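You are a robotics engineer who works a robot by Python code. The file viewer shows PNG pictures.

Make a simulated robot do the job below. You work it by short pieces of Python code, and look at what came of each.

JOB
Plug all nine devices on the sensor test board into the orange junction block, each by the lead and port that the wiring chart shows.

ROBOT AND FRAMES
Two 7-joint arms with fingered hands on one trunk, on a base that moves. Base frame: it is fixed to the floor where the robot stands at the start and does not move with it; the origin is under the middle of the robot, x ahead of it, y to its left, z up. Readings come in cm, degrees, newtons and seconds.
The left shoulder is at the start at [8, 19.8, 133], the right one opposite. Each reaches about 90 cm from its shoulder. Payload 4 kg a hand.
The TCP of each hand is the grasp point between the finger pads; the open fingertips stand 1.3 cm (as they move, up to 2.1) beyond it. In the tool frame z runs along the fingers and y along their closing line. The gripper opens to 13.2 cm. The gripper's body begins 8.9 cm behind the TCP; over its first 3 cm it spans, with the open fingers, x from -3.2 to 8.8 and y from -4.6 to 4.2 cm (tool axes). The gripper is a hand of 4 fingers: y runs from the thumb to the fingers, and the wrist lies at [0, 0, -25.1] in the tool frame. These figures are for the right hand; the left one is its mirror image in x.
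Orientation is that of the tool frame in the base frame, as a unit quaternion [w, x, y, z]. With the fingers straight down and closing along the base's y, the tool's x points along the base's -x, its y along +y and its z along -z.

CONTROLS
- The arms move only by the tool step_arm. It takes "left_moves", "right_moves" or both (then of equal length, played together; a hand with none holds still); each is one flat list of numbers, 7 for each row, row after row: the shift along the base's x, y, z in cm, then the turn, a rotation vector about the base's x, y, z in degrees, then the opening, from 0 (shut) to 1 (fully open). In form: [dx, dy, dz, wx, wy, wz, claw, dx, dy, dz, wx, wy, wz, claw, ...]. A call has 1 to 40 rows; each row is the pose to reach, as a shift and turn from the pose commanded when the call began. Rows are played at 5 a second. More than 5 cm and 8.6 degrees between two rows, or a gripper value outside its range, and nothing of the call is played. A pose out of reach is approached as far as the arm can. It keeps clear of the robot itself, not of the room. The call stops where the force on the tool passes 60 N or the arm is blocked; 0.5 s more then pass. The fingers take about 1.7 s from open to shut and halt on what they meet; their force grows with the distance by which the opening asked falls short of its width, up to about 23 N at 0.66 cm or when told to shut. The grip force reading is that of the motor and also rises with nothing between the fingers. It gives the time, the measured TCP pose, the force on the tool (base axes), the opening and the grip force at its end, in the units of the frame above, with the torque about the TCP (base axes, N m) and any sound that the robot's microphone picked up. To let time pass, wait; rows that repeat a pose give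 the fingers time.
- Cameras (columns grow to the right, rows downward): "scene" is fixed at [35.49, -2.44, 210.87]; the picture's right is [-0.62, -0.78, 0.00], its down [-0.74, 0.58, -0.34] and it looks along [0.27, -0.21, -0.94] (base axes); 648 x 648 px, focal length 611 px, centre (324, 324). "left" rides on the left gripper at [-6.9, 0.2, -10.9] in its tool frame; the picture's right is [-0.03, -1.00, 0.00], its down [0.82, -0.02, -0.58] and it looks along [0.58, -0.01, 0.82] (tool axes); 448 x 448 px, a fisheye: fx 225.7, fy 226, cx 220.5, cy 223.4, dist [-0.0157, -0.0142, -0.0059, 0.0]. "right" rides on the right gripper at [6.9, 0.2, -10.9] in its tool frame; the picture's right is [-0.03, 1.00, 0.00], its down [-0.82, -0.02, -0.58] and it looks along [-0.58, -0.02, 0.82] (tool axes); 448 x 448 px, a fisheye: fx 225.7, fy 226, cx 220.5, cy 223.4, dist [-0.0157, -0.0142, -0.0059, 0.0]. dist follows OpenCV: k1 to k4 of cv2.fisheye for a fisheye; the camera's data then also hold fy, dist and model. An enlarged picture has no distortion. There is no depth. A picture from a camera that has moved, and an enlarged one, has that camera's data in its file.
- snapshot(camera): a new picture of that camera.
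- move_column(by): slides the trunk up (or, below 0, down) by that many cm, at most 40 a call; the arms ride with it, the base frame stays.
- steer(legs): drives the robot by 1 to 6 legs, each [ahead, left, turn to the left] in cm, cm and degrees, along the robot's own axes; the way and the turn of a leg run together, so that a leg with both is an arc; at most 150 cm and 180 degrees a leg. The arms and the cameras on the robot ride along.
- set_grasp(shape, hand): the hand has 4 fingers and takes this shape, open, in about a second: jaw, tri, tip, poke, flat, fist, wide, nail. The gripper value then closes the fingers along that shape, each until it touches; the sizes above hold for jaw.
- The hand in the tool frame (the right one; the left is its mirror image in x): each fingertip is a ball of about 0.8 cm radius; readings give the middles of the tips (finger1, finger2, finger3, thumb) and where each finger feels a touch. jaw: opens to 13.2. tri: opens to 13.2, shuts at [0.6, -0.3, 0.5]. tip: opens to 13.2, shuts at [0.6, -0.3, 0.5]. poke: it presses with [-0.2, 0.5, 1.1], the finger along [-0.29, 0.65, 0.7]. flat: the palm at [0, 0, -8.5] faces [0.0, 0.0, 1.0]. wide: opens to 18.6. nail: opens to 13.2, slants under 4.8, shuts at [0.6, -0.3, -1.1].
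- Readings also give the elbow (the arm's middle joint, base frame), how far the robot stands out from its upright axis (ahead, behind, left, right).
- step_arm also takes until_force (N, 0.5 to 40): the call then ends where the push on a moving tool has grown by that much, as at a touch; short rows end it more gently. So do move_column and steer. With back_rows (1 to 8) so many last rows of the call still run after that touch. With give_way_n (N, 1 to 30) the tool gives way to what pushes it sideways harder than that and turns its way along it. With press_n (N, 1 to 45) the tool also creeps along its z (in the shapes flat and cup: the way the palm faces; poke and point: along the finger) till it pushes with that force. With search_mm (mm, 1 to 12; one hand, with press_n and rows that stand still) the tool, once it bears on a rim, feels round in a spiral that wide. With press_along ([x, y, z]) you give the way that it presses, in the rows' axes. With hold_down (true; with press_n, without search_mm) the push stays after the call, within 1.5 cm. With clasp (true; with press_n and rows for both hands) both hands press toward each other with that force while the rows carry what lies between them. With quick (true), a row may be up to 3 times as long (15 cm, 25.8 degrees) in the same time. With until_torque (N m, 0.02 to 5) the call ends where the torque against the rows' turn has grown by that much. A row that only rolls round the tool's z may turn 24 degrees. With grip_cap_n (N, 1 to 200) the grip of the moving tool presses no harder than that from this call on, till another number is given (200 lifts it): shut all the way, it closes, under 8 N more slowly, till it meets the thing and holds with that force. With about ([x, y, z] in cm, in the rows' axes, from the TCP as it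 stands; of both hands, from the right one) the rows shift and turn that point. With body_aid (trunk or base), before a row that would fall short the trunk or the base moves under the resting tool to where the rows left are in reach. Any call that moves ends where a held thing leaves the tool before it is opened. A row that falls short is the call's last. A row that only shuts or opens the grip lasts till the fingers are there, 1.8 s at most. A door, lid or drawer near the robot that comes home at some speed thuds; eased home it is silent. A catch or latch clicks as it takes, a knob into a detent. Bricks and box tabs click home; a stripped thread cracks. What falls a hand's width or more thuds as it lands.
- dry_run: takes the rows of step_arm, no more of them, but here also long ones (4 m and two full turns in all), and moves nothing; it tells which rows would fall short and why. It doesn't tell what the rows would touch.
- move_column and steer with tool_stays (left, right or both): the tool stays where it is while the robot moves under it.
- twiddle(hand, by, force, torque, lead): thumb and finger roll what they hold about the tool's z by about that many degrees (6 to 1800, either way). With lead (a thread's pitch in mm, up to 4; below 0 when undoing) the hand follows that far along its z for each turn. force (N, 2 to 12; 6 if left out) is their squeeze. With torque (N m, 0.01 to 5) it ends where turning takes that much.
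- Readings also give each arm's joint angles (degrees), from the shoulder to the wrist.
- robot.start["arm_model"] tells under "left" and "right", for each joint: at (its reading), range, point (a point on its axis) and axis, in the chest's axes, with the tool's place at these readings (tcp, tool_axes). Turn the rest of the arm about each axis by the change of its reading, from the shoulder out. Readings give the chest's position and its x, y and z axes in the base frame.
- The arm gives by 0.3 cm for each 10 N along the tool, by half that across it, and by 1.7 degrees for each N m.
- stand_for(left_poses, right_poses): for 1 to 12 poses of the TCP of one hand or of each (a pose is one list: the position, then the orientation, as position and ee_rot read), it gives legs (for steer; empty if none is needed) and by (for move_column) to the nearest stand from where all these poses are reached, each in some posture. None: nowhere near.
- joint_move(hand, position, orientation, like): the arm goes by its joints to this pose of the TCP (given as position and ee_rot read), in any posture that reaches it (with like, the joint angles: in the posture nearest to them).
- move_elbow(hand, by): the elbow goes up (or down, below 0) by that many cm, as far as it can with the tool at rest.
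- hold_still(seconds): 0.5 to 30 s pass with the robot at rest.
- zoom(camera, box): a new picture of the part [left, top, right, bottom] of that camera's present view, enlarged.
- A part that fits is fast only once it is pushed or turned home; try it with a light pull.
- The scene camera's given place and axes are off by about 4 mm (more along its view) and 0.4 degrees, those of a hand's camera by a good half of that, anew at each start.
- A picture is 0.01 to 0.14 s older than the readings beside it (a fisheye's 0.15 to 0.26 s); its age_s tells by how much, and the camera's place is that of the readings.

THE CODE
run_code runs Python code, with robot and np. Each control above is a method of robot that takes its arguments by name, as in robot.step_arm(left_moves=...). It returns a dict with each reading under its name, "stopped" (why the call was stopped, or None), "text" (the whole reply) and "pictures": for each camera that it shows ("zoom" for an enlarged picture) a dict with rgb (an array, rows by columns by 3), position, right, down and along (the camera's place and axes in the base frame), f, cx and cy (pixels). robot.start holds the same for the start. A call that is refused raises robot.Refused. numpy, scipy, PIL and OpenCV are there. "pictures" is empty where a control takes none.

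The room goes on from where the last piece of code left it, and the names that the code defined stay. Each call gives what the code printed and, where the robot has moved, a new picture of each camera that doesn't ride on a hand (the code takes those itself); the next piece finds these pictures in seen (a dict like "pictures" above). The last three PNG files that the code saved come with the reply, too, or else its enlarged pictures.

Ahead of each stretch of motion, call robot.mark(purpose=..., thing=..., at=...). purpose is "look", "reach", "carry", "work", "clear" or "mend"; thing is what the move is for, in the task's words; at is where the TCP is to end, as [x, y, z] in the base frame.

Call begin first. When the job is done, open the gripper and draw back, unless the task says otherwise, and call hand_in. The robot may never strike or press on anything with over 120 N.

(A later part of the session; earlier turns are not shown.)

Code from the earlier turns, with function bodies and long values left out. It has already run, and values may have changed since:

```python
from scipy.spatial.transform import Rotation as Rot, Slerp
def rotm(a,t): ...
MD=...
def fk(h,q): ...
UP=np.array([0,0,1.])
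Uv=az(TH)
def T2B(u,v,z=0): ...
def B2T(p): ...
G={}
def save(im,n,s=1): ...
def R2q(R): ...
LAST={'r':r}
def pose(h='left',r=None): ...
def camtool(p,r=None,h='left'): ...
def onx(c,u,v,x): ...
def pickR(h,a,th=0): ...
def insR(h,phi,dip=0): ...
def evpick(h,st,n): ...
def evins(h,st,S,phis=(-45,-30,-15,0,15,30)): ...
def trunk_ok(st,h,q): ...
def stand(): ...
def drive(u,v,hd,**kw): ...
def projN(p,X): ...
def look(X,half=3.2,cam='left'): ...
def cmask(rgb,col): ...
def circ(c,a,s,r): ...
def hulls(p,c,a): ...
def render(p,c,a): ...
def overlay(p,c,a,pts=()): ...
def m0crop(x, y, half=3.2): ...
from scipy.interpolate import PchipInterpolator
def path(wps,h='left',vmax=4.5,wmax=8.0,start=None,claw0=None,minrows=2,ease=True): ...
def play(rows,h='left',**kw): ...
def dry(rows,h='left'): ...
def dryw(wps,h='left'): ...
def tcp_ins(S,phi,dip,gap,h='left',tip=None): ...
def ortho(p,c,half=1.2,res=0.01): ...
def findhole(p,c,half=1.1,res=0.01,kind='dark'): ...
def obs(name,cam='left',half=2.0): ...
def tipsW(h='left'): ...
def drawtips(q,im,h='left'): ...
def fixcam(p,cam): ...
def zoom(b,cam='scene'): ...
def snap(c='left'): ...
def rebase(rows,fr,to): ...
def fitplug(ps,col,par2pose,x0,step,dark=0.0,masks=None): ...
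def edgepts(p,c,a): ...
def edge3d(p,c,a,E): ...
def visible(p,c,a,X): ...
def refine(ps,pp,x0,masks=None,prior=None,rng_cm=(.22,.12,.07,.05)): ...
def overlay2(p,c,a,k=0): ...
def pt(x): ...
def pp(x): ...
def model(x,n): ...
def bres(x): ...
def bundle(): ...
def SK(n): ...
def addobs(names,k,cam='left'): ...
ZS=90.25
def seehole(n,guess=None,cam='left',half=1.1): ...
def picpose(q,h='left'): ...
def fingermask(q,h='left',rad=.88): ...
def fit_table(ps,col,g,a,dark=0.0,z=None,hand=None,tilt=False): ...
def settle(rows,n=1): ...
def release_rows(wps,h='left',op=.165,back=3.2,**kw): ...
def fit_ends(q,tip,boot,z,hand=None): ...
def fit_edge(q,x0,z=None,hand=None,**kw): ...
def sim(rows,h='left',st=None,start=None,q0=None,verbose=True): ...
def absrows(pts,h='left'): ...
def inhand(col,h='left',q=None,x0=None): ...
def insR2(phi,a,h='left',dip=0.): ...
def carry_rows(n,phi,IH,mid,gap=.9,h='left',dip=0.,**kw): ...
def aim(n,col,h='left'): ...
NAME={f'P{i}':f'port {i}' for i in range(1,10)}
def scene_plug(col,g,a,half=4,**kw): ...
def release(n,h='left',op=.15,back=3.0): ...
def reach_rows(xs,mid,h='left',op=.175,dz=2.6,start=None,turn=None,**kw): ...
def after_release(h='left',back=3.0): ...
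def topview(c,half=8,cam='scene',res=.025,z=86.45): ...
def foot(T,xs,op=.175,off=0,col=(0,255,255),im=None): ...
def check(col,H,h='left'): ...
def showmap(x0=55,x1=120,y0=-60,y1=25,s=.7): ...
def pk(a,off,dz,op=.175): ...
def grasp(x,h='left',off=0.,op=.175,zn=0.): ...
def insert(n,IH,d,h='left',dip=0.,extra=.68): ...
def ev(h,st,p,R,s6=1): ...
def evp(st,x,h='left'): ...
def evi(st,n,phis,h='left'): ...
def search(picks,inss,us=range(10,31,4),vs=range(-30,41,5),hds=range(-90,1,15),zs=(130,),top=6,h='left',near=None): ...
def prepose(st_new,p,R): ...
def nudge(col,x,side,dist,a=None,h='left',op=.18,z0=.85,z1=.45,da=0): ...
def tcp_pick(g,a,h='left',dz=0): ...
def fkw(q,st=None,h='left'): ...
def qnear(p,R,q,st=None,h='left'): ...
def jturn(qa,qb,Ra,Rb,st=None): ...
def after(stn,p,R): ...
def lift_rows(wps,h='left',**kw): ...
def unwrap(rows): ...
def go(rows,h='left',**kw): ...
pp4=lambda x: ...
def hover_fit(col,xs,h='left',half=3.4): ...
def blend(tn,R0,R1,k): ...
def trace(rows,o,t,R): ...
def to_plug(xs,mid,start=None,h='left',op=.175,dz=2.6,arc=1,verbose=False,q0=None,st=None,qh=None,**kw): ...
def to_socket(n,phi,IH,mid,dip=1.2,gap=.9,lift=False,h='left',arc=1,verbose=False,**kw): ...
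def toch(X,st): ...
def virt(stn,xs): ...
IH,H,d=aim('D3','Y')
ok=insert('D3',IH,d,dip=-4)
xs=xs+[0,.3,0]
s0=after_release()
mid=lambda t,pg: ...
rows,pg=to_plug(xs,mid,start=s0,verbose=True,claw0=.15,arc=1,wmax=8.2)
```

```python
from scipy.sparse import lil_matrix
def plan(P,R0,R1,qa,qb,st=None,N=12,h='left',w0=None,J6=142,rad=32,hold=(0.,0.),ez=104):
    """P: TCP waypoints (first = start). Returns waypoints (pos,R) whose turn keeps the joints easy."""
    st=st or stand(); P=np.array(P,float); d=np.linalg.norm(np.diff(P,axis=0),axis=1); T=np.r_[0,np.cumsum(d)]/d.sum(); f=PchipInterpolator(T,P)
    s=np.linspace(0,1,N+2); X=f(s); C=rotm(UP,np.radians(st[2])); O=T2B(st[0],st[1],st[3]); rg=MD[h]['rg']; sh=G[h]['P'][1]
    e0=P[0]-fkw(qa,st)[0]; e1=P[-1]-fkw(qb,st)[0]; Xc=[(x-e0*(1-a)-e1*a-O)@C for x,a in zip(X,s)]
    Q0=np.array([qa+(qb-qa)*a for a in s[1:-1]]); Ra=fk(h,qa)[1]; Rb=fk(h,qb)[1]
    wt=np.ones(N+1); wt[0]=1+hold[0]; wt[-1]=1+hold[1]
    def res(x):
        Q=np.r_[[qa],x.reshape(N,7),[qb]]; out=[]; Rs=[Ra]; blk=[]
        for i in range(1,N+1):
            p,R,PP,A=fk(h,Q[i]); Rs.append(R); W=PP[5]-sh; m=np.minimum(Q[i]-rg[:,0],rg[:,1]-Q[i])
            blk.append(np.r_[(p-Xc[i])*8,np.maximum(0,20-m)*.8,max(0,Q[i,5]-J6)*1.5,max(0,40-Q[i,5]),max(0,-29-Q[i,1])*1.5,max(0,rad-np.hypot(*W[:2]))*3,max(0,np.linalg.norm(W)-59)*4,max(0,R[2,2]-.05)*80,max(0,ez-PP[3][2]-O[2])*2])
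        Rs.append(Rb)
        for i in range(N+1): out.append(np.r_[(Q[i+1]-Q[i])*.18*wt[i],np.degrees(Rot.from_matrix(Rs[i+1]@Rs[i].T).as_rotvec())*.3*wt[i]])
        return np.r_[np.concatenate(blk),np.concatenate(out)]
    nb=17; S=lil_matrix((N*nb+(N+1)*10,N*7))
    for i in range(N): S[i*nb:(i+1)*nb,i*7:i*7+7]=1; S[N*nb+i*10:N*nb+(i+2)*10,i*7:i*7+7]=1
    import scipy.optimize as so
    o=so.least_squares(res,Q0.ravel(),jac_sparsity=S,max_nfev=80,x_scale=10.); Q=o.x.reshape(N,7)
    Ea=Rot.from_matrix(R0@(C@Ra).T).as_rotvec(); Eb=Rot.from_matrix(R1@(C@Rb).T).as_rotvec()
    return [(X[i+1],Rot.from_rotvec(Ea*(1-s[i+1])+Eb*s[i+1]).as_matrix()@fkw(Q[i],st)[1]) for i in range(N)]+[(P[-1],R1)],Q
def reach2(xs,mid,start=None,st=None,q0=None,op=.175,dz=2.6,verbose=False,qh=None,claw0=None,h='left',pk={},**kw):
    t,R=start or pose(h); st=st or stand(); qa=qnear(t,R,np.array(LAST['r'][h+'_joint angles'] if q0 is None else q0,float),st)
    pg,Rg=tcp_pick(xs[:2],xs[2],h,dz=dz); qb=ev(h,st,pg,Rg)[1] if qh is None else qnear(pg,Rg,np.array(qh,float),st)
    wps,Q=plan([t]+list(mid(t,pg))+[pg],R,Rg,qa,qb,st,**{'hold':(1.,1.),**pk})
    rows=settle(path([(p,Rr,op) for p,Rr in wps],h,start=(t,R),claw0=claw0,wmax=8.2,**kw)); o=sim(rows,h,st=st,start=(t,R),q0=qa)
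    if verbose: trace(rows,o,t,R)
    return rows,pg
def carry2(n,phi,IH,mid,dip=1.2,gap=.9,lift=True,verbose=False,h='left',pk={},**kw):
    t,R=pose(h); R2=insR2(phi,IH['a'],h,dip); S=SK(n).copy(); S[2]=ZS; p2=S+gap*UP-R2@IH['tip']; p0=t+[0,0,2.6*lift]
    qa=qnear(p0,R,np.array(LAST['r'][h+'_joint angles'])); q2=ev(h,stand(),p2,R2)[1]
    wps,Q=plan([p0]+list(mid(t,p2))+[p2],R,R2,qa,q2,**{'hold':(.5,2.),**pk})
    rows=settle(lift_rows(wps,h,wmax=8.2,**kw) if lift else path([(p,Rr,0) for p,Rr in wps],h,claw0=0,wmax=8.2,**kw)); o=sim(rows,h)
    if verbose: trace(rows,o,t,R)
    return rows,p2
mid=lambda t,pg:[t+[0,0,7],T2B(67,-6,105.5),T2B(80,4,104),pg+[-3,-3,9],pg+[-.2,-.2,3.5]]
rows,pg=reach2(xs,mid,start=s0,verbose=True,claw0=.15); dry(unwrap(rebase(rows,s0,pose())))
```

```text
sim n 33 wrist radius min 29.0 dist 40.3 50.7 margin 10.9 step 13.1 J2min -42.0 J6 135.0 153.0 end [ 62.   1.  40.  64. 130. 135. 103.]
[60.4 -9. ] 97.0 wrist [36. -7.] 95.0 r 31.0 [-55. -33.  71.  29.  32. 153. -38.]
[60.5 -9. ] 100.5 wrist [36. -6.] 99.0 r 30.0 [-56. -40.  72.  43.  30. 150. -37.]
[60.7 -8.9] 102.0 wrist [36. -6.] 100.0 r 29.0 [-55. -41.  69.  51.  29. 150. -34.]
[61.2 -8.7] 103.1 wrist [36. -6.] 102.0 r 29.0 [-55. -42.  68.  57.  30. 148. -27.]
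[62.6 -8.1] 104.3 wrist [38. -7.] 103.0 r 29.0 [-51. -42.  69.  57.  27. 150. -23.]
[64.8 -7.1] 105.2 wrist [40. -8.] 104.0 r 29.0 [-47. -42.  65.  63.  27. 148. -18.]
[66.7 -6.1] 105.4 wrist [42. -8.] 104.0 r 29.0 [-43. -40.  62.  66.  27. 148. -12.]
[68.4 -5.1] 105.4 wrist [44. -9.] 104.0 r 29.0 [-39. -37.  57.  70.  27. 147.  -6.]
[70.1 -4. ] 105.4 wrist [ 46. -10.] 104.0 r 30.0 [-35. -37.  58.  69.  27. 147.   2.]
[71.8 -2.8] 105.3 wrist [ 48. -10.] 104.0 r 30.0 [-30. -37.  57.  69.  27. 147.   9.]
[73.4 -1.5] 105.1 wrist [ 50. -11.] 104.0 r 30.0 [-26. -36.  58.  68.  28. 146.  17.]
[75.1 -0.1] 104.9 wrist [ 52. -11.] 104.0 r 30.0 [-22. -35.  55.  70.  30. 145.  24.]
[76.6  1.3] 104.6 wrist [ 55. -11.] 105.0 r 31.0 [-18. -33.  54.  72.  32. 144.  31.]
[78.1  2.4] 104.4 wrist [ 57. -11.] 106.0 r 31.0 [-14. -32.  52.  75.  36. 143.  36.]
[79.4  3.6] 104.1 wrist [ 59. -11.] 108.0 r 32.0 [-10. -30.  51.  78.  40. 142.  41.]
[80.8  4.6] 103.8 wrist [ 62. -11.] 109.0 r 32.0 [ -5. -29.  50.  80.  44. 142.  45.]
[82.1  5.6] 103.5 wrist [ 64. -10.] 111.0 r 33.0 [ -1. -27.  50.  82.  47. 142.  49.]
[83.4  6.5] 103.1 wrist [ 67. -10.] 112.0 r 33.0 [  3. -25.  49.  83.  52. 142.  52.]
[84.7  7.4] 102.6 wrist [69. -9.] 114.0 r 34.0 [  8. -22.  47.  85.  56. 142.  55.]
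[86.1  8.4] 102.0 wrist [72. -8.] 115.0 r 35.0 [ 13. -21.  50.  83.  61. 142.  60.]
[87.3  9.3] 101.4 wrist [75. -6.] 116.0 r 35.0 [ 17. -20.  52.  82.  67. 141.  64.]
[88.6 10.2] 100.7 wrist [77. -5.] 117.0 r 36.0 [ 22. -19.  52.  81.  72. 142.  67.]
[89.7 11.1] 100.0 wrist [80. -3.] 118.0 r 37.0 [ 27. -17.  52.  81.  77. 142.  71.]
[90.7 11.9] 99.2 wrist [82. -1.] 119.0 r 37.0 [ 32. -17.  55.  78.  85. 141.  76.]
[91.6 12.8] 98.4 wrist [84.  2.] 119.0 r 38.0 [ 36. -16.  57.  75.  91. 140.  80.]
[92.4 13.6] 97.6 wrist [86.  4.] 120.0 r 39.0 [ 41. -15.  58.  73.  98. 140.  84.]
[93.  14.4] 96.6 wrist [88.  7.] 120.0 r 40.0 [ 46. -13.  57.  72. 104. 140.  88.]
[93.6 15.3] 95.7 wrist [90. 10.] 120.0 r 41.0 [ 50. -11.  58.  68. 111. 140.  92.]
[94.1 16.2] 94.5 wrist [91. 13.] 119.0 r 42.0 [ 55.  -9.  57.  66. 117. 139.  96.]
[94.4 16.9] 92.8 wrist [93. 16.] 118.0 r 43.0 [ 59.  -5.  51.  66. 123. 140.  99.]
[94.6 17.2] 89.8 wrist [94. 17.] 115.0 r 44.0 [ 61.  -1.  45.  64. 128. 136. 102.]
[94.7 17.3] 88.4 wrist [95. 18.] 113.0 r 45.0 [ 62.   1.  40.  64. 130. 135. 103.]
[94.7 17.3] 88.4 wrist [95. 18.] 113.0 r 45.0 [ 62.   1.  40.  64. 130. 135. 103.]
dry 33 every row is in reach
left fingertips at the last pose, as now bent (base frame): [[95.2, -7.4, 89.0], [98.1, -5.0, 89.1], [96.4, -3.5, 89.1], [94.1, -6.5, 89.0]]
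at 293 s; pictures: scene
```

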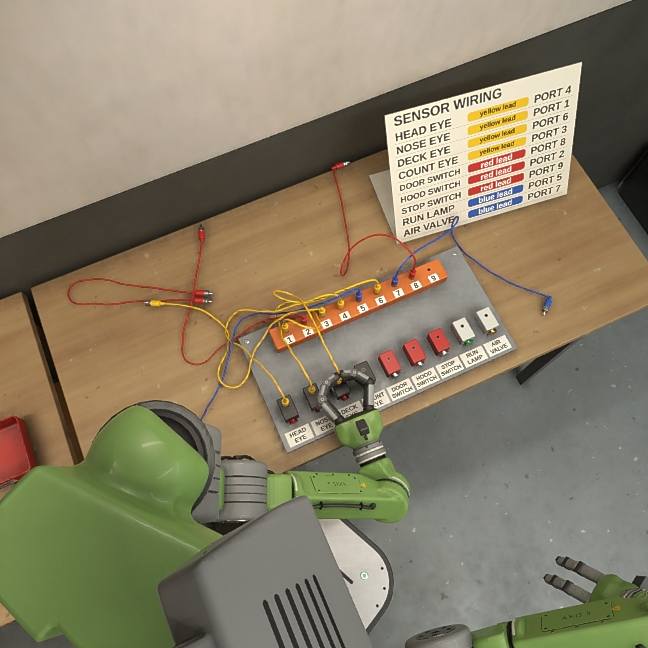

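```python
def plan(P,R0,R1,qa,qb,st=None,N=12,h='left',J6=144,rad=32,hold=(0.,0.),ez=104,wz=112,J2=-30):
    st=st or stand(); P=np.array(P,float); d=np.linalg.norm(np.diff(P,axis=0),axis=1); T=np.r_[0,np.cumsum(d)]/d.sum(); f=PchipInterpolator(T,P)
    s=np.linspace(0,1,N+2); X=f(s); C=rotm(UP,np.radians(st[2])); O=T2B(st[0],st[1],st[3]); rg=MD[h]['rg']; sh=G[h]['P'][1]
    e0=P[0]-fkw(qa,st)[0]; e1=P[-1]-fkw(qb,st)[0]; Xc=[(x-e0*(1-a)-e1*a-O)@C for x,a in zip(X,s)]
    Q0=np.array([qa+(qb-qa)*a for a in s[1:-1]]); Ra=fk(h,qa)[1]; Rb=fk(h,qb)[1]
    wt=np.ones(N+1); wt[0]=1+hold[0]; wt[-1]=1+hold[1]; U=np.r_[Uv[:2],0]
    def res(x):
        Q=np.r_[[qa],x.reshape(N,7),[qb]]; out=[]; Rs=[Ra]; blk=[]
        for i in range(1,N+1):
            p,R,PP,A=fk(h,Q[i]); Rs.append(R); W=PP[5]-sh; m=np.minimum(Q[i]-rg[:,0],rg[:,1]-Q[i]); Ww=O+C@PP[5]
            need=np.interp(Ww@U,[40,58],[X[i][2],max(wz,X[i][2])])
            blk.append(np.r_[(p-Xc[i])*8,np.maximum(0,20-m)*.8,max(0,Q[i,5]-J6)*1.5,max(0,40-Q[i,5]),max(0,J2-Q[i,1])*1.5,max(0,rad-np.hypot(*W[:2]))*3,max(0,np.linalg.norm(W)-59)*4,max(0,need-1-Ww[2])*3,max(0,ez-PP[3][2]-O[2])*2])
        Rs.append(Rb)
        for i in range(N+1): out.append(np.r_[(Q[i+1]-Q[i])*.18*wt[i],np.degrees(Rot.from_matrix(Rs[i+1]@Rs[i].T).as_rotvec())*.3*wt[i]])
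        return np.r_[np.concatenate(blk),np.concatenate(out)]
    nb=17; S=lil_matrix((N*nb+(N+1)*10,N*7))
    for i in range(N): S[i*nb:(i+1)*nb,i*7:i*7+7]=1; S[N*nb+i*10:N*nb+(i+2)*10,i*7:i*7+7]=1
    import scipy.optimize as so
    o=so.least_squares(res,Q0.ravel(),jac_sparsity=S,max_nfev=80,x_scale=10.); Q=o.x.reshape(N,7)
    Ea=Rot.from_matrix(R0@(C@Ra).T).as_rotvec(); Eb=Rot.from_matrix(R1@(C@Rb).T).as_rotvec()
    return [(X[i+1],Rot.from_rotvec(Ea*(1-s[i+1])+Eb*s[i+1]).as_matrix()@fkw(Q[i],st)[1]) for i in range(N)]+[(P[-1],R1)],Q
def trace(rows,o,t,R):
    for a,b in zip(rows,o):
        Rr=Rot.from_rotvec(np.radians(a[3:6])).as_matrix()@R; p=t+a[:3]; w=p-25*Rr[:,2]
        L=[p+Rr@np.array(k) for k in[(1.8,0,0),(4.5,0,-1)]+[(sx*2.6,sy*5.3,z) for sx in(1,-1) for sy in(1,-1) for z in(-4.5,)]+[(-8.8,0,-10.9),(3.2,0,-10)]]; l=min(L,key=lambda k:k[2])
        print(np.round(B2T(p[:2]),1),p[2].round(1),'low',np.round(B2T(l[:2])),l[2].round(),'wrist',np.round(B2T(w[:2])),w[2].round(),'r',b[0].round(),b[4:].round())
mid=lambda t,pg:[t+[.3,-.8,6.5],T2B(67,-11,105),T2B(79,-8,105.5),T2B(90,4,101),pg+[-.5,-2,6],pg+[0,-.2,2.5]]
rows,pg=reach2(xs,mid,start=s0,verbose=True,claw0=.15); dry(unwrap(rebase(rows,s0,pose())))
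```

```text
sim n 33 wrist radius min 30.7 dist 43.5 50.8 margin 10.7 step 10.6 J2min -38.0 J6 133.0 153.0 end [ 62.  -1.  46.  60. 132. 133. 105.]
[60.5 -9.2] 96.9 low [60. -9.] 92.0 wrist [36. -8.] 95.0 r 31.0 [-54. -32.  71.  29.  32. 153. -38.]
[60.9 -9.6] 100.6 low [ 60. -10.] 96.0 wrist [36. -8.] 99.0 r 31.0 [-54. -38.  74.  39.  31. 150. -37.]
[ 61.7 -10.1] 102.3 low [ 61. -11.] 98.0 wrist [37. -9.] 101.0 r 31.0 [-52. -38.  71.  45.  31. 148. -32.]
[ 62.9 -10.6] 103.4 low [59. -7.] 99.0 wrist [ 38. -10.] 102.0 r 32.0 [-49. -37.  70.  49.  32. 145. -25.]
[ 64.5 -10.9] 104.3 low [60. -8.] 99.0 wrist [ 40. -12.] 103.0 r 33.0 [-45. -34.  68.  51.  32. 145. -21.]
[ 66.7 -11. ] 104.9 low [62. -9.] 99.0 wrist [ 42. -14.] 105.0 r 34.0 [-40. -31.  66.  53.  33. 144. -16.]
[ 68.6 -10.6] 105.2 low [ 64. -10.] 100.0 wrist [ 44. -15.] 106.0 r 35.0 [-36. -30.  66.  53.  35. 144. -10.]
[ 70.6 -10.1] 105.3 low [ 66. -10.] 100.0 wrist [ 46. -16.] 107.0 r 36.0 [-32. -28.  66.  53.  36. 144.  -4.]
[72.5 -9.6] 105.4 low [ 68. -11.] 100.0 wrist [ 49. -17.] 108.0 r 37.0 [-28. -26.  66.  53.  38. 143.   2.]
[74.5 -9.1] 105.4 low [ 70. -11.] 100.0 wrist [ 51. -18.] 109.0 r 38.0 [-24. -25.  67.  52.  41. 143.   8.]
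[76.5 -8.6] 105.5 low [ 72. -12.] 101.0 wrist [ 54. -19.] 110.0 r 39.0 [-20. -23.  68.  51.  44. 142.  14.]
[78.3 -8.2] 105.5 low [ 74. -12.] 101.0 wrist [ 57. -19.] 111.0 r 40.0 [-16. -21.  69.  49.  47. 141.  20.]
[79.9 -7.5] 105.4 low [ 76. -12.] 101.0 wrist [ 59. -20.] 113.0 r 40.0 [-13. -20.  70.  48.  50. 141.  26.]
[81.5 -6.8] 105.3 low [75. -8.] 102.0 wrist [ 62. -20.] 114.0 r 41.0 [ -9. -19.  71.  48.  54. 140.  32.]
[83.  -5.8] 105.0 low [77. -8.] 102.0 wrist [ 64. -19.] 115.0 r 41.0 [ -6. -18.  71.  48.  57. 141.  37.]
[84.3 -4.3] 104.4 low [78. -7.] 101.0 wrist [ 67. -18.] 116.0 r 41.0 [ -2. -18.  72.  49.  61. 140.  42.]
[85.6 -2.9] 103.9 low [80. -7.] 101.0 wrist [ 69. -17.] 117.0 r 41.0 [  2. -18.  72.  50.  64. 140.  47.]
[86.7 -1.2] 103.2 low [81. -6.] 101.0 wrist [ 72. -15.] 118.0 r 41.0 [  6. -18.  72.  52.  68. 140.  52.]
[87.8  0.4] 102.6 low [83. -5.] 101.0 wrist [ 74. -14.] 118.0 r 41.0 [ 10. -18.  72.  54.  72. 140.  56.]
[88.8  2. ] 101.9 low [84. -4.] 101.0 wrist [ 77. -12.] 119.0 r 41.0 [ 14. -17.  71.  55.  76. 140.  60.]
[89.7  3.4] 101.2 low [86. -3.] 101.0 wrist [ 79. -10.] 120.0 r 41.0 [ 18. -16.  70.  57.  80. 140.  64.]
[90.6  5. ] 100.6 low [88. -2.] 101.0 wrist [81. -7.] 120.0 r 41.0 [ 23. -15.  68.  59.  84. 141.  68.]
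[91.4  6.5] 99.9 low [89. -1.] 101.0 wrist [83. -5.] 120.0 r 41.0 [ 28. -16.  70.  58.  90. 139.  73.]
[92.2  8.1] 99.2 low [94.  9.] 100.0 wrist [85. -2.] 121.0 r 41.0 [ 32. -14.  67.  60.  94. 140.  76.]
[92.9  9.7] 98.4 low [94. 10.] 99.0 wrist [87.  1.] 121.0 r 41.0 [ 37. -13.  67.  60.  99. 139.  80.]
[93.6 11.3] 97.5 low [95. 12.] 98.0 wrist [89.  4.] 121.0 r 42.0 [ 42. -12.  66.  60. 105. 139.  84.]
[94.1 12.8] 96.6 low [95. 14.] 97.0 wrist [90.  7.] 121.0 r 42.0 [ 47. -11.  64.  61. 110. 139.  88.]
[94.4 14.1] 95.7 low [96. 15.] 96.0 wrist [92. 10.] 120.0 r 42.0 [ 51.  -9.  60.  62. 114. 140.  91.]
[94.7 15.2] 94.6 low [96. 17.] 95.0 wrist [93. 13.] 119.0 r 43.0 [ 55.  -8.  60.  60. 121. 139.  96.]
[94.7 16.4] 92.7 low [96. 18.] 93.0 wrist [94. 16.] 118.0 r 43.0 [ 60.  -5.  54.  62. 126. 138. 100.]
[94.7 17.1] 89.7 low [96. 19.] 90.0 wrist [95. 17.] 115.0 r 44.0 [ 61.  -3.  49.  59. 131. 134. 104.]
[94.7 17.3] 88.4 low [96. 19.] 88.0 wrist [95. 18.] 113.0 r 45.0 [ 62.  -1.  46.  60. 132. 133. 105.]
[94.7 17.3] 88.4 low [96. 19.] 88.0 wrist [95. 18.] 113.0 r 45.0 [ 62.  -1.  46.  60. 132. 133. 105.]
dry 33 every row is in reach
left fingertips at the last pose, as now bent (base frame): [[95.2, -7.4, 89.0], [98.1, -5.0, 89.1], [96.4, -3.5, 89.1], [94.1, -6.5, 89.0]]
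at 293 s; pictures: scene
```

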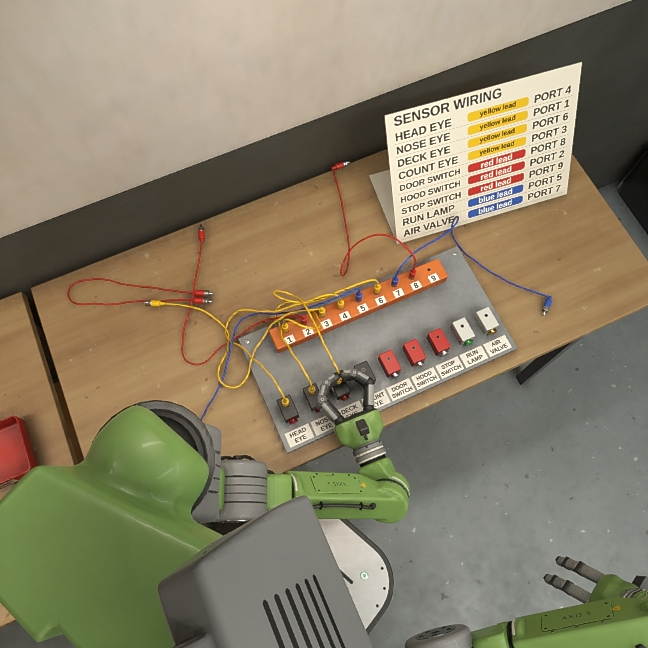

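```python
def release(n,h='left',op=.15,back=3.0):
    t,R=pose(h); z=R[:,2]; f=LAST['r'][h+'_ft_force'][2]; up=np.array([0,0,float(np.clip(f-4,0,25))*.02])
    robot.mark(purpose='clear',thing='plug in '+NAME[n],at=(t-back*z).tolist())
    return play([[*up,0,0,0,op],[*(up-z*.5),0,0,0,op],[*(up-z*1.6+[0,0,.2]),0,0,0,op],[*(up-z*back+[0,0,1.0]),0,0,0,op]],h)
mid=lambda t,pg:[t+[.2,-1.2,6.5],T2B(66.5,-13,106),T2B(79,-11,107),T2B(90,3,102),pg+[-.5,-2,6],pg+[0,-.2,2.5]]
r=release('D3')
rows,pg=reach2(xs,mid); rr=dry(unwrap(rows))
if 'every row' in rr['text']:
    robot.mark(purpose='reach',thing='yellow lead for COUNT EYE',at=pg.tolist())
    r=go(rows); x2=hover_fit('Y',xs)
```

```text
t 294.3 stopped None {'position': [56.34, -23.09, 94.67], 'ee_rot': [0.726, 0.095, 0.673, -0.106], 'ft_force': [0.5, 0.9, 0.4], 'wrist_torque': [0.03, 0.05, 0.01], 'finger_gap': 1.97, 'grasp_force': 0.1, 'fingertips': [[-1.82, 1.8, -1.11], [1.77, 1.8, -1.0], [1.82, -1.69, -1.12], [-1.91, -1.79, -1.1]], 'joint angles': [-54.4, -28.8, 67.3, 24.6, 32.5, 154.9, -37.9], 'elbow': [49.82, 2.76, 109.7]}
  >> left joints allow a turn about the tool's z of: [140.0, -230.0] | stops so far: 2
sim n 33 wrist radius min 31.1 dist 43.2 51.0 margin 10.3 step 9.6 J2min -38.0 J6 130.0 154.0 end [ 62.  -3.  50.  55. 134. 130. 107.]
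dry 33 every row is in reach
left fingertips at the last pose, as now bent (base frame): [[96.3, -8.3, 89.5], [98.8, -5.6, 89.4], [96.1, -3.2, 89.4], [93.6, -5.9, 89.4]]
t 301.7 stopped None {'position': [96.27, -5.71, 88.28], 'ee_rot': [0.006, 0.915, 0.404, -0.005], 'ft_force': [-0.3, -0.4, 0.1], 'wrist_torque': [0.01, 0.03, 0.0], 'finger_gap': 2.21, 'grasp_force': 0.0, 'fingertips': [[-1.76, 1.96, -0.94], [1.84, 1.88, -0.99], [1.81, -2.0, -1.23], [-1.86, -1.98, -1.05]], 'joint angles': [62.7, 10.3, 20.8, 79.1, 125.1, 142.6, 97.6], 'elbow': [67.4, 2.74, 106.67]}
  >> left joints allow a turn about the tool's z of: [290.0, -70.0] | stops so far: 2
fit [97.32 -4.15 48.71] moved [-0.12  0.17  0.86] rms 0.015
at 302 s; pictures: scene, fit.png
```

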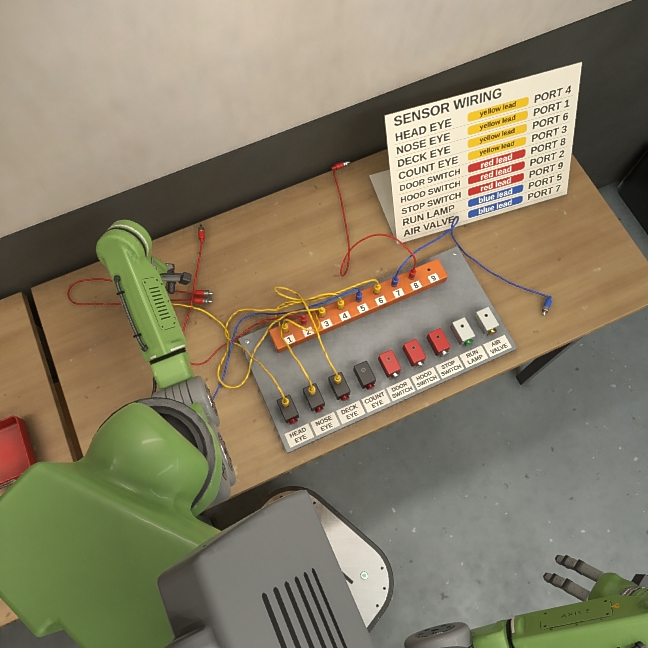

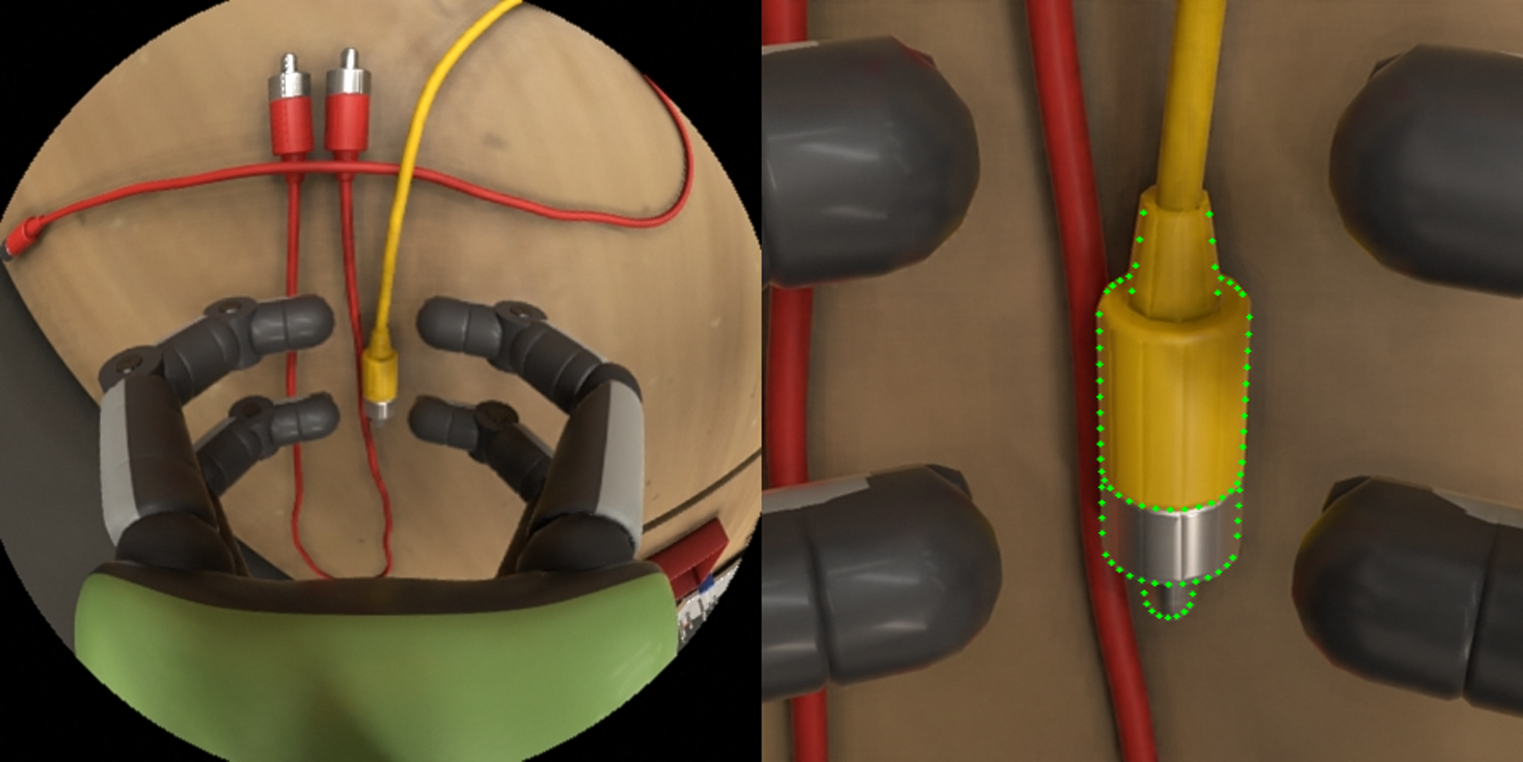

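```python
x3=nudge('Y',x2,-1,2.8,z0=.8,z1=.6,da=4)
```

```text
t 303.5 stopped None {'position': [93.59, -3.48, 86.37], 'ee_rot': [0.001, 0.895, 0.446, -0.008], 'ft_force': [-0.2, -0.8, 0.3], 'wrist_torque': [-0.01, -0.01, 0.01], 'finger_gap': 2.21, 'grasp_force': 0.2, 'fingertips': [[-1.76, 1.96, -0.94], [1.84, 1.88, -0.99], [1.81, -2.0, -1.23], [-1.86, -1.98, -1.05]], 'joint angles': [64.3, 4.8, 20.3, 84.3, 125.3, 141.9, 101.7], 'elbow': [65.02, 4.13, 104.85]}
  >> left joints allow a turn about the tool's z of: [290.0, -70.0] | stops so far: 2
after nudge [95.32 -2.19 64.78] [ 2.07  0.6  -0.16] 0.014
at 304 s; pictures: scene, fit.png
```

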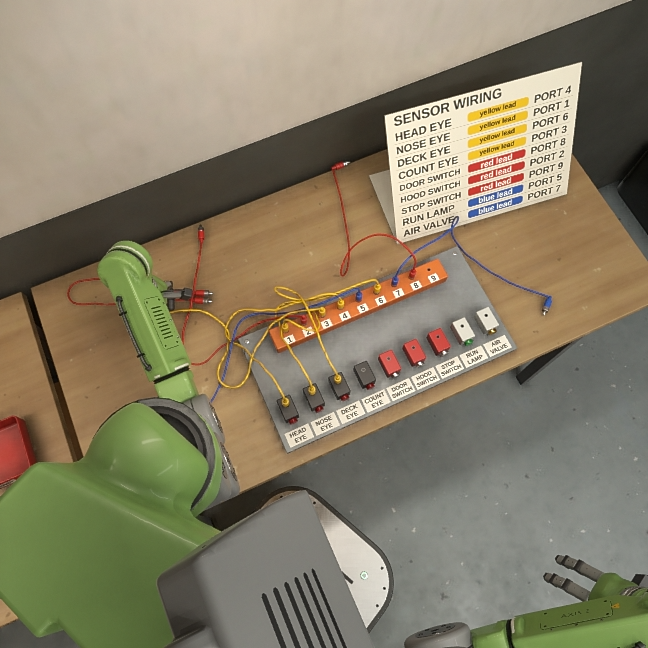

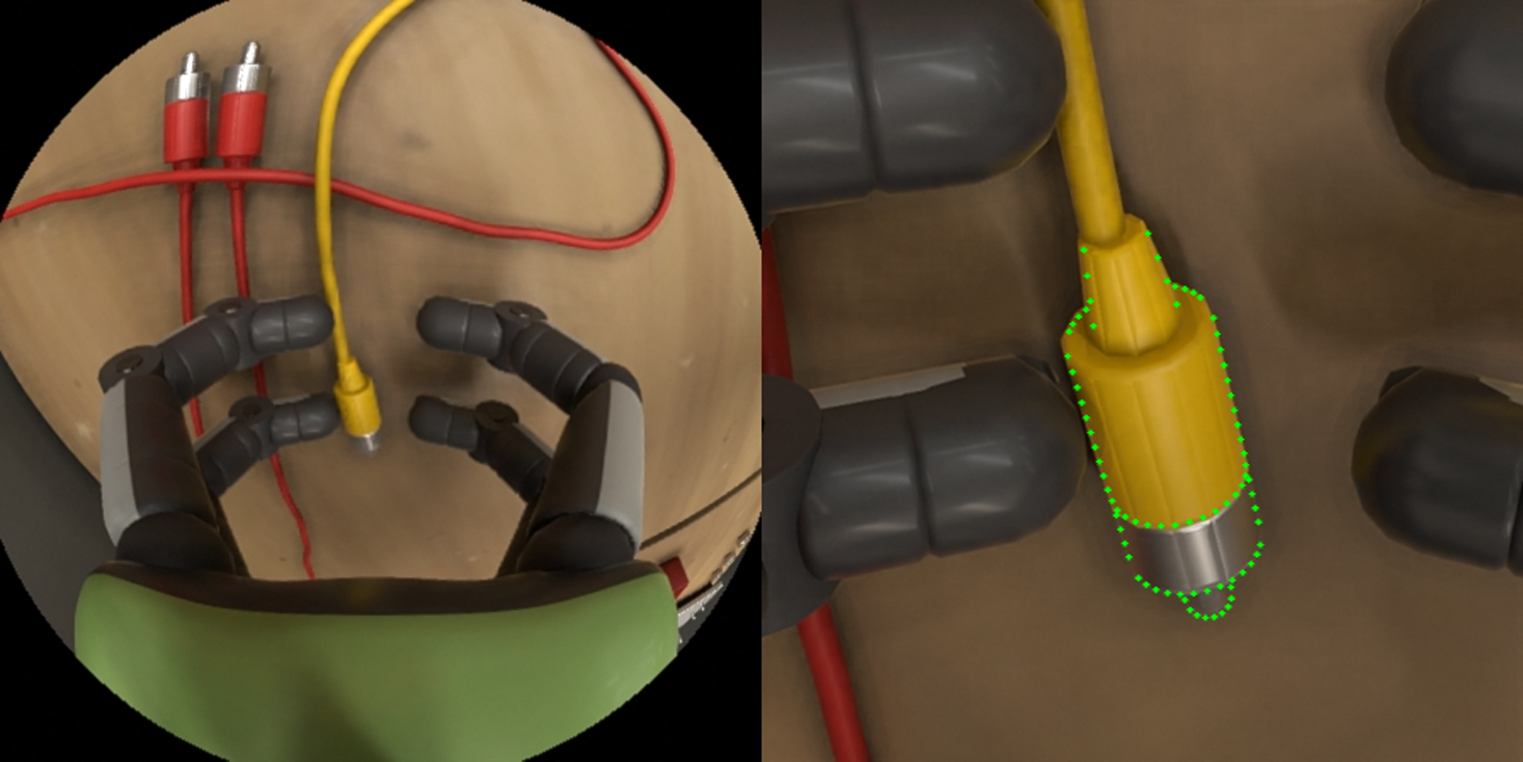

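```python
r=grasp(np.r_[x3[:2],62.5],off=-.15); IH=inhand('Y'); print(IH['x'].round(2),IH['zg'],IH['rms']); save(np.hstack([snap('left')['rgb'],IH['im']]),'fit',1.5)
mid=lambda t,p2:[t+[-1,-1,8],T2B(88,6,102),T2B(78,-7,106.5),T2B(68,-15,105),p2+[.3,-.3,4.5]]
rows,p2=carry2('D4',0,IH,mid,dip=-3,verbose=True); dry(unwrap(rows))
```

```text
t 304.6 stopped None {'position': [94.21, -4.04, 86.04], 'ee_rot': [0.007, 0.855, 0.518, -0.007], 'ft_force': [0.3, 1.2, 0.1], 'wrist_torque': [-0.01, -0.03, -0.02], 'finger_gap': 2.21, 'grasp_force': 0.1, 'fingertips': [[-1.76, 1.96, -0.94], [1.84, 1.88, -0.99], [1.81, -2.0, -1.23], [-1.86, -1.98, -1.05]], 'joint angles': [64.3, 6.9, 17.3, 84.4, 128.0, 139.1, 113.4], 'elbow': [65.02, 3.94, 104.97]}
  >> left joints allow a turn about the tool's z of: [300.0, -60.0] | stops so far: 2
t 307.6 stopped None {'position': [94.27, -4.15, 85.72], 'ee_rot': [0.007, 0.855, 0.518, -0.006], 'ft_force': [0.2, 0.8, 4.7], 'mean force': [0.18, 0.18, 1.37], 'wrist_torque': [0.04, -0.01, 0.03], 'finger_gap': 0.39, 'grasp_force': 5.3, 'fingertips': [[-1.79, 0.56, -1.1], [1.71, 1.18, -1.13], [1.83, -1.38, -1.24], [-1.95, -0.77, -1.15]], 'touch': [None, [1.81, 0.73, -0.86], [1.91, -0.88, -1.03], [-1.76, -0.82, -0.3]], 'joint angles': [64.2, 7.1, 16.7, 84.2, 128.8, 138.0, 114.2], 'elbow': [65.17, 4.24, 104.96]}
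  >> left joints allow a turn about the tool's z of: [300.0, -60.0] | stops so far: 2
[ 2.27 -0.12 -2.46 -0.06  0.35] 0.3842488532100443 0.004250492987311065
sim n 37 wrist radius min 36.1 dist 39.2 54.5 margin 17.6 step 12.9 J2min -26.0 J6 137.0 146.0 end [-45. -16.  56.  30.  40. 140. -34.]
[92.5 18.5] 86.3 low [93. 20.] 86.0 wrist [92. 19.] 111.0 r 42.0 [ 64.   8.  15.  86. 127. 140. 113.]
[92.5 18.5] 87.1 low [93. 20.] 87.0 wrist [92. 19.] 112.0 r 42.0 [ 64.   8.  15.  88. 125. 143. 111.]
[92.5 18.5] 88.3 low [93. 20.] 88.0 wrist [92. 19.] 113.0 r 42.0 [ 64.   7.  19.  86. 122. 146. 108.]
[92.3 18.2] 90.0 low [93. 20.] 90.0 wrist [91. 18.] 115.0 r 41.0 [ 62.  -1.  32.  83. 121. 145. 108.]
[92.  17.6] 92.8 low [93. 19.] 93.0 wrist [89. 16.] 117.0 r 39.0 [ 59.  -7.  38.  87. 117. 144. 105.]
[91.7 17. ] 94.3 low [92. 19.] 95.0 wrist [88. 13.] 119.0 r 38.0 [ 55. -13.  48.  82. 114. 142. 102.]
[91.4 16.2] 95.4 low [92. 18.] 96.0 wrist [86. 11.] 119.0 r 37.0 [ 50. -16.  53.  81. 110. 140.  99.]
[91.1 15.3] 96.4 low [92. 17.] 97.0 wrist [85.  8.] 120.0 r 36.0 [ 46. -18.  56.  80. 106. 139.  96.]
[90.7 14. ] 97.5 low [92. 15.] 98.0 wrist [84.  5.] 120.0 r 36.0 [ 41. -20.  58.  80. 100. 139.  92.]
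[90.3 12.5] 98.5 low [92. 13.] 99.0 wrist [82.  3.] 120.0 r 36.0 [ 37. -21.  59.  79.  95. 139.  87.]
[89.9 11. ] 99.4 low [91. 12.] 100.0 wrist [81.  0.] 120.0 r 36.0 [ 32. -23.  64.  76.  91. 138.  85.]
[89.4  9.4] 100.3 low [88.  2.] 101.0 wrist [79. -2.] 120.0 r 36.0 [ 27. -24.  67.  72.  87. 137.  81.]
[88.8  7.9] 101.1 low [86.  1.] 101.0 wrist [78. -5.] 120.0 r 37.0 [ 23. -25.  69.  70.  83. 137.  78.]
[88.2  6.4] 101.8 low [85. -0.] 101.0 wrist [76. -7.] 119.0 r 37.0 [ 18. -26.  71.  67.  79. 137.  74.]
[87.5  5. ] 102.5 low [84. -1.] 101.0 wrist [74. -9.] 119.0 r 37.0 [ 14. -26.  72.  65.  75. 138.  69.]
[86.7  3.7] 103.1 low [82. -2.] 101.0 wrist [ 72. -10.] 118.0 r 37.0 [ 10. -26.  72.  63.  71. 138.  64.]
[85.8  2.3] 103.8 low [81. -3.] 101.0 wrist [ 70. -12.] 117.0 r 37.0 [  7. -26.  73.  61.  66. 139.  59.]
[84.8  0.9] 104.4 low [80. -3.] 101.0 wrist [ 68. -13.] 117.0 r 38.0 [  3. -26.  73.  59.  62. 139.  53.]
[83.8 -0.5] 104.9 low [78. -4.] 102.0 wrist [ 66. -15.] 116.0 r 38.0 [ -1. -26.  73.  58.  59. 140.  48.]
[82.7 -1.9] 105.5 low [77. -5.] 102.0 wrist [ 64. -16.] 115.0 r 38.0 [ -4. -26.  73.  56.  55. 141.  42.]
[81.5 -3.3] 105.9 low [75. -5.] 102.0 wrist [ 62. -17.] 114.0 r 38.0 [ -8. -26.  73.  54.  52. 141.  36.]
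[80.3 -4.6] 106.2 low [74. -6.] 102.0 wrist [ 60. -17.] 113.0 r 38.0 [-11. -25.  72.  53.  49. 142.  30.]
[79.  -5.9] 106.4 low [ 75. -10.] 102.0 wrist [ 58. -18.] 112.0 r 38.0 [-14. -25.  71.  52.  46. 142.  23.]
[77.7 -7.3] 106.5 low [ 73. -11.] 102.0 wrist [ 56. -19.] 111.0 r 39.0 [-17. -24.  71.  51.  44. 142.  17.]
[76.4 -8.6] 106.4 low [ 72. -11.] 101.0 wrist [ 54. -19.] 110.0 r 39.0 [-20. -23.  69.  49.  42. 143.  11.]
[ 75. -10.] 106.3 low [ 70. -12.] 101.0 wrist [ 52. -19.] 109.0 r 39.0 [-23. -22.  68.  48.  40. 143.   5.]
[ 73.5 -11.4] 106.2 low [ 69. -12.] 101.0 wrist [ 50. -20.] 109.0 r 39.0 [-26. -21.  67.  47.  39. 143.  -1.]
[ 72.  -12.8] 105.9 low [ 67. -13.] 101.0 wrist [ 48. -20.] 108.0 r 40.0 [-29. -20.  66.  45.  38. 143.  -7.]
[ 70.5 -13.8] 105.6 low [ 65. -13.] 100.0 wrist [ 46. -20.] 107.0 r 40.0 [-32. -19.  65.  43.  38. 142. -13.]
[ 68.9 -14.5] 105.3 low [ 64. -13.] 100.0 wrist [ 44. -19.] 106.0 r 39.0 [-35. -19.  64.  43.  36. 142. -19.]
[ 67.4 -15. ] 104.7 low [ 62. -12.] 100.0 wrist [ 43. -19.] 105.0 r 39.0 [-37. -19.  64.  42.  36. 142. -25.]
[ 66.  -15.3] 104.0 low [ 65. -17.] 100.0 wrist [ 41. -18.] 103.0 r 39.0 [-40. -20.  65.  38.  36. 142. -30.]
[ 64.5 -15.4] 102.7 low [ 64. -16.] 98.0 wrist [ 40. -17.] 102.0 r 38.0 [-42. -21.  65.  36.  35. 143. -35.]
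[ 63.6 -15.2] 100.6 low [ 63. -16.] 96.0 wrist [ 39. -16.] 99.0 r 37.0 [-44. -21.  65.  32.  37. 141. -37.]
[ 63.3 -15.1] 97.5 low [ 62. -15.] 93.0 wrist [ 38. -15.] 96.0 r 37.0 [-45. -18.  60.  29.  39. 141. -35.]
[ 63.2 -15. ] 96.2 low [ 62. -15.] 92.0 wrist [ 38. -15.] 95.0 r 37.0 [-45. -16.  56.  30.  40. 140. -34.]
[ 63.2 -15. ] 96.2 low [ 62. -15.] 92.0 wrist [ 38. -15.] 95.0 r 37.0 [-45. -16.  56.  30.  40. 140. -34.]
dry 37 every row is in reach
left fingertips at the last pose, as now bent (base frame): [[56.8, -28.7, 97.7], [57.1, -28.2, 94.1], [56.4, -30.7, 94.1], [56.4, -30.1, 97.8]]
at 308 s; pictures: scene, fit.png
```

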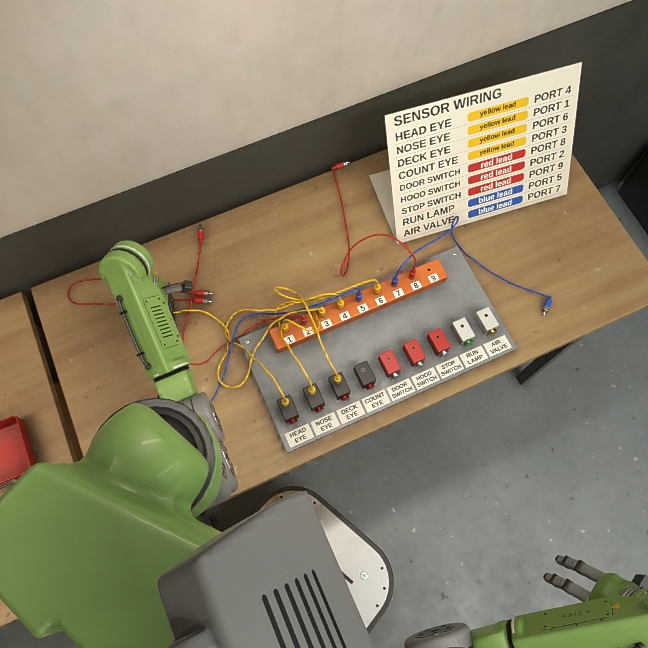

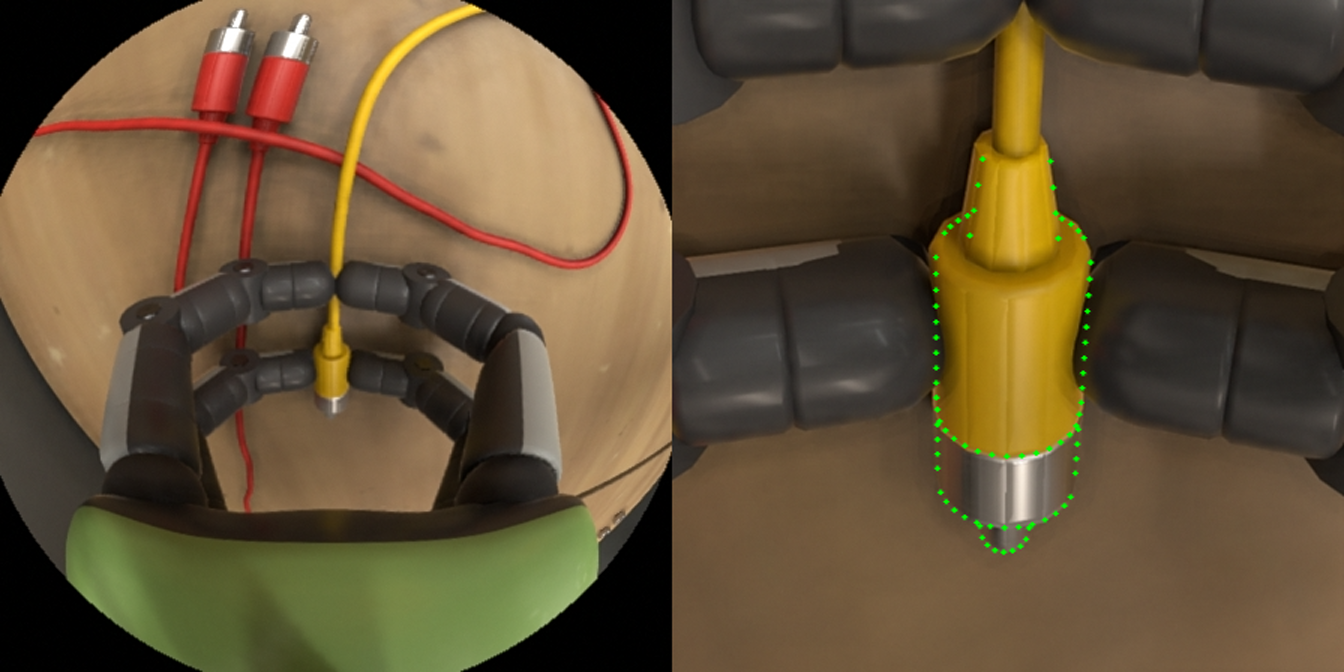

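```python
robot.mark(purpose='carry',thing='yellow lead to COUNT EYE',at=p2.tolist())
r=go(rows); IH,H,d=aim('D4','Y')
```

```text
t 315.9 stopped None {'position': [57.84, -29.55, 95.99], 'ee_rot': [0.717, 0.083, 0.686, -0.088], 'ft_force': [0.6, 0.1, -0.6], 'wrist_torque': [-0.02, 0.04, 0.01], 'finger_gap': 0.33, 'grasp_force': 5.2, 'fingertips': [[-1.79, 0.56, -1.1], [1.71, 1.18, -1.13], [1.86, -1.38, -1.13], [-1.86, -0.9, -1.11]], 'touch': [None, [1.82, 0.6, -0.98], [1.83, -0.79, -0.95], None], 'joint angles': [-45.1, -16.3, 52.4, 35.9, 39.6, 140.2, -35.7], 'elbow': [48.76, -0.09, 107.77]}
  >> left joints allow a turn about the tool's z of: [150.0, -220.0] | stops so far: 2
inhand [ 2.16 -0.11 -1.48 -0.56  0.33] zg 0.38 rms 0.007 tilt [ 0.015 -0.015 -1.   ] hole-model [0.23 0.32 0.04] 0.58 d [ 0.01  0.18 -0.86]
at 316 s; pictures: scene, fit.png
```

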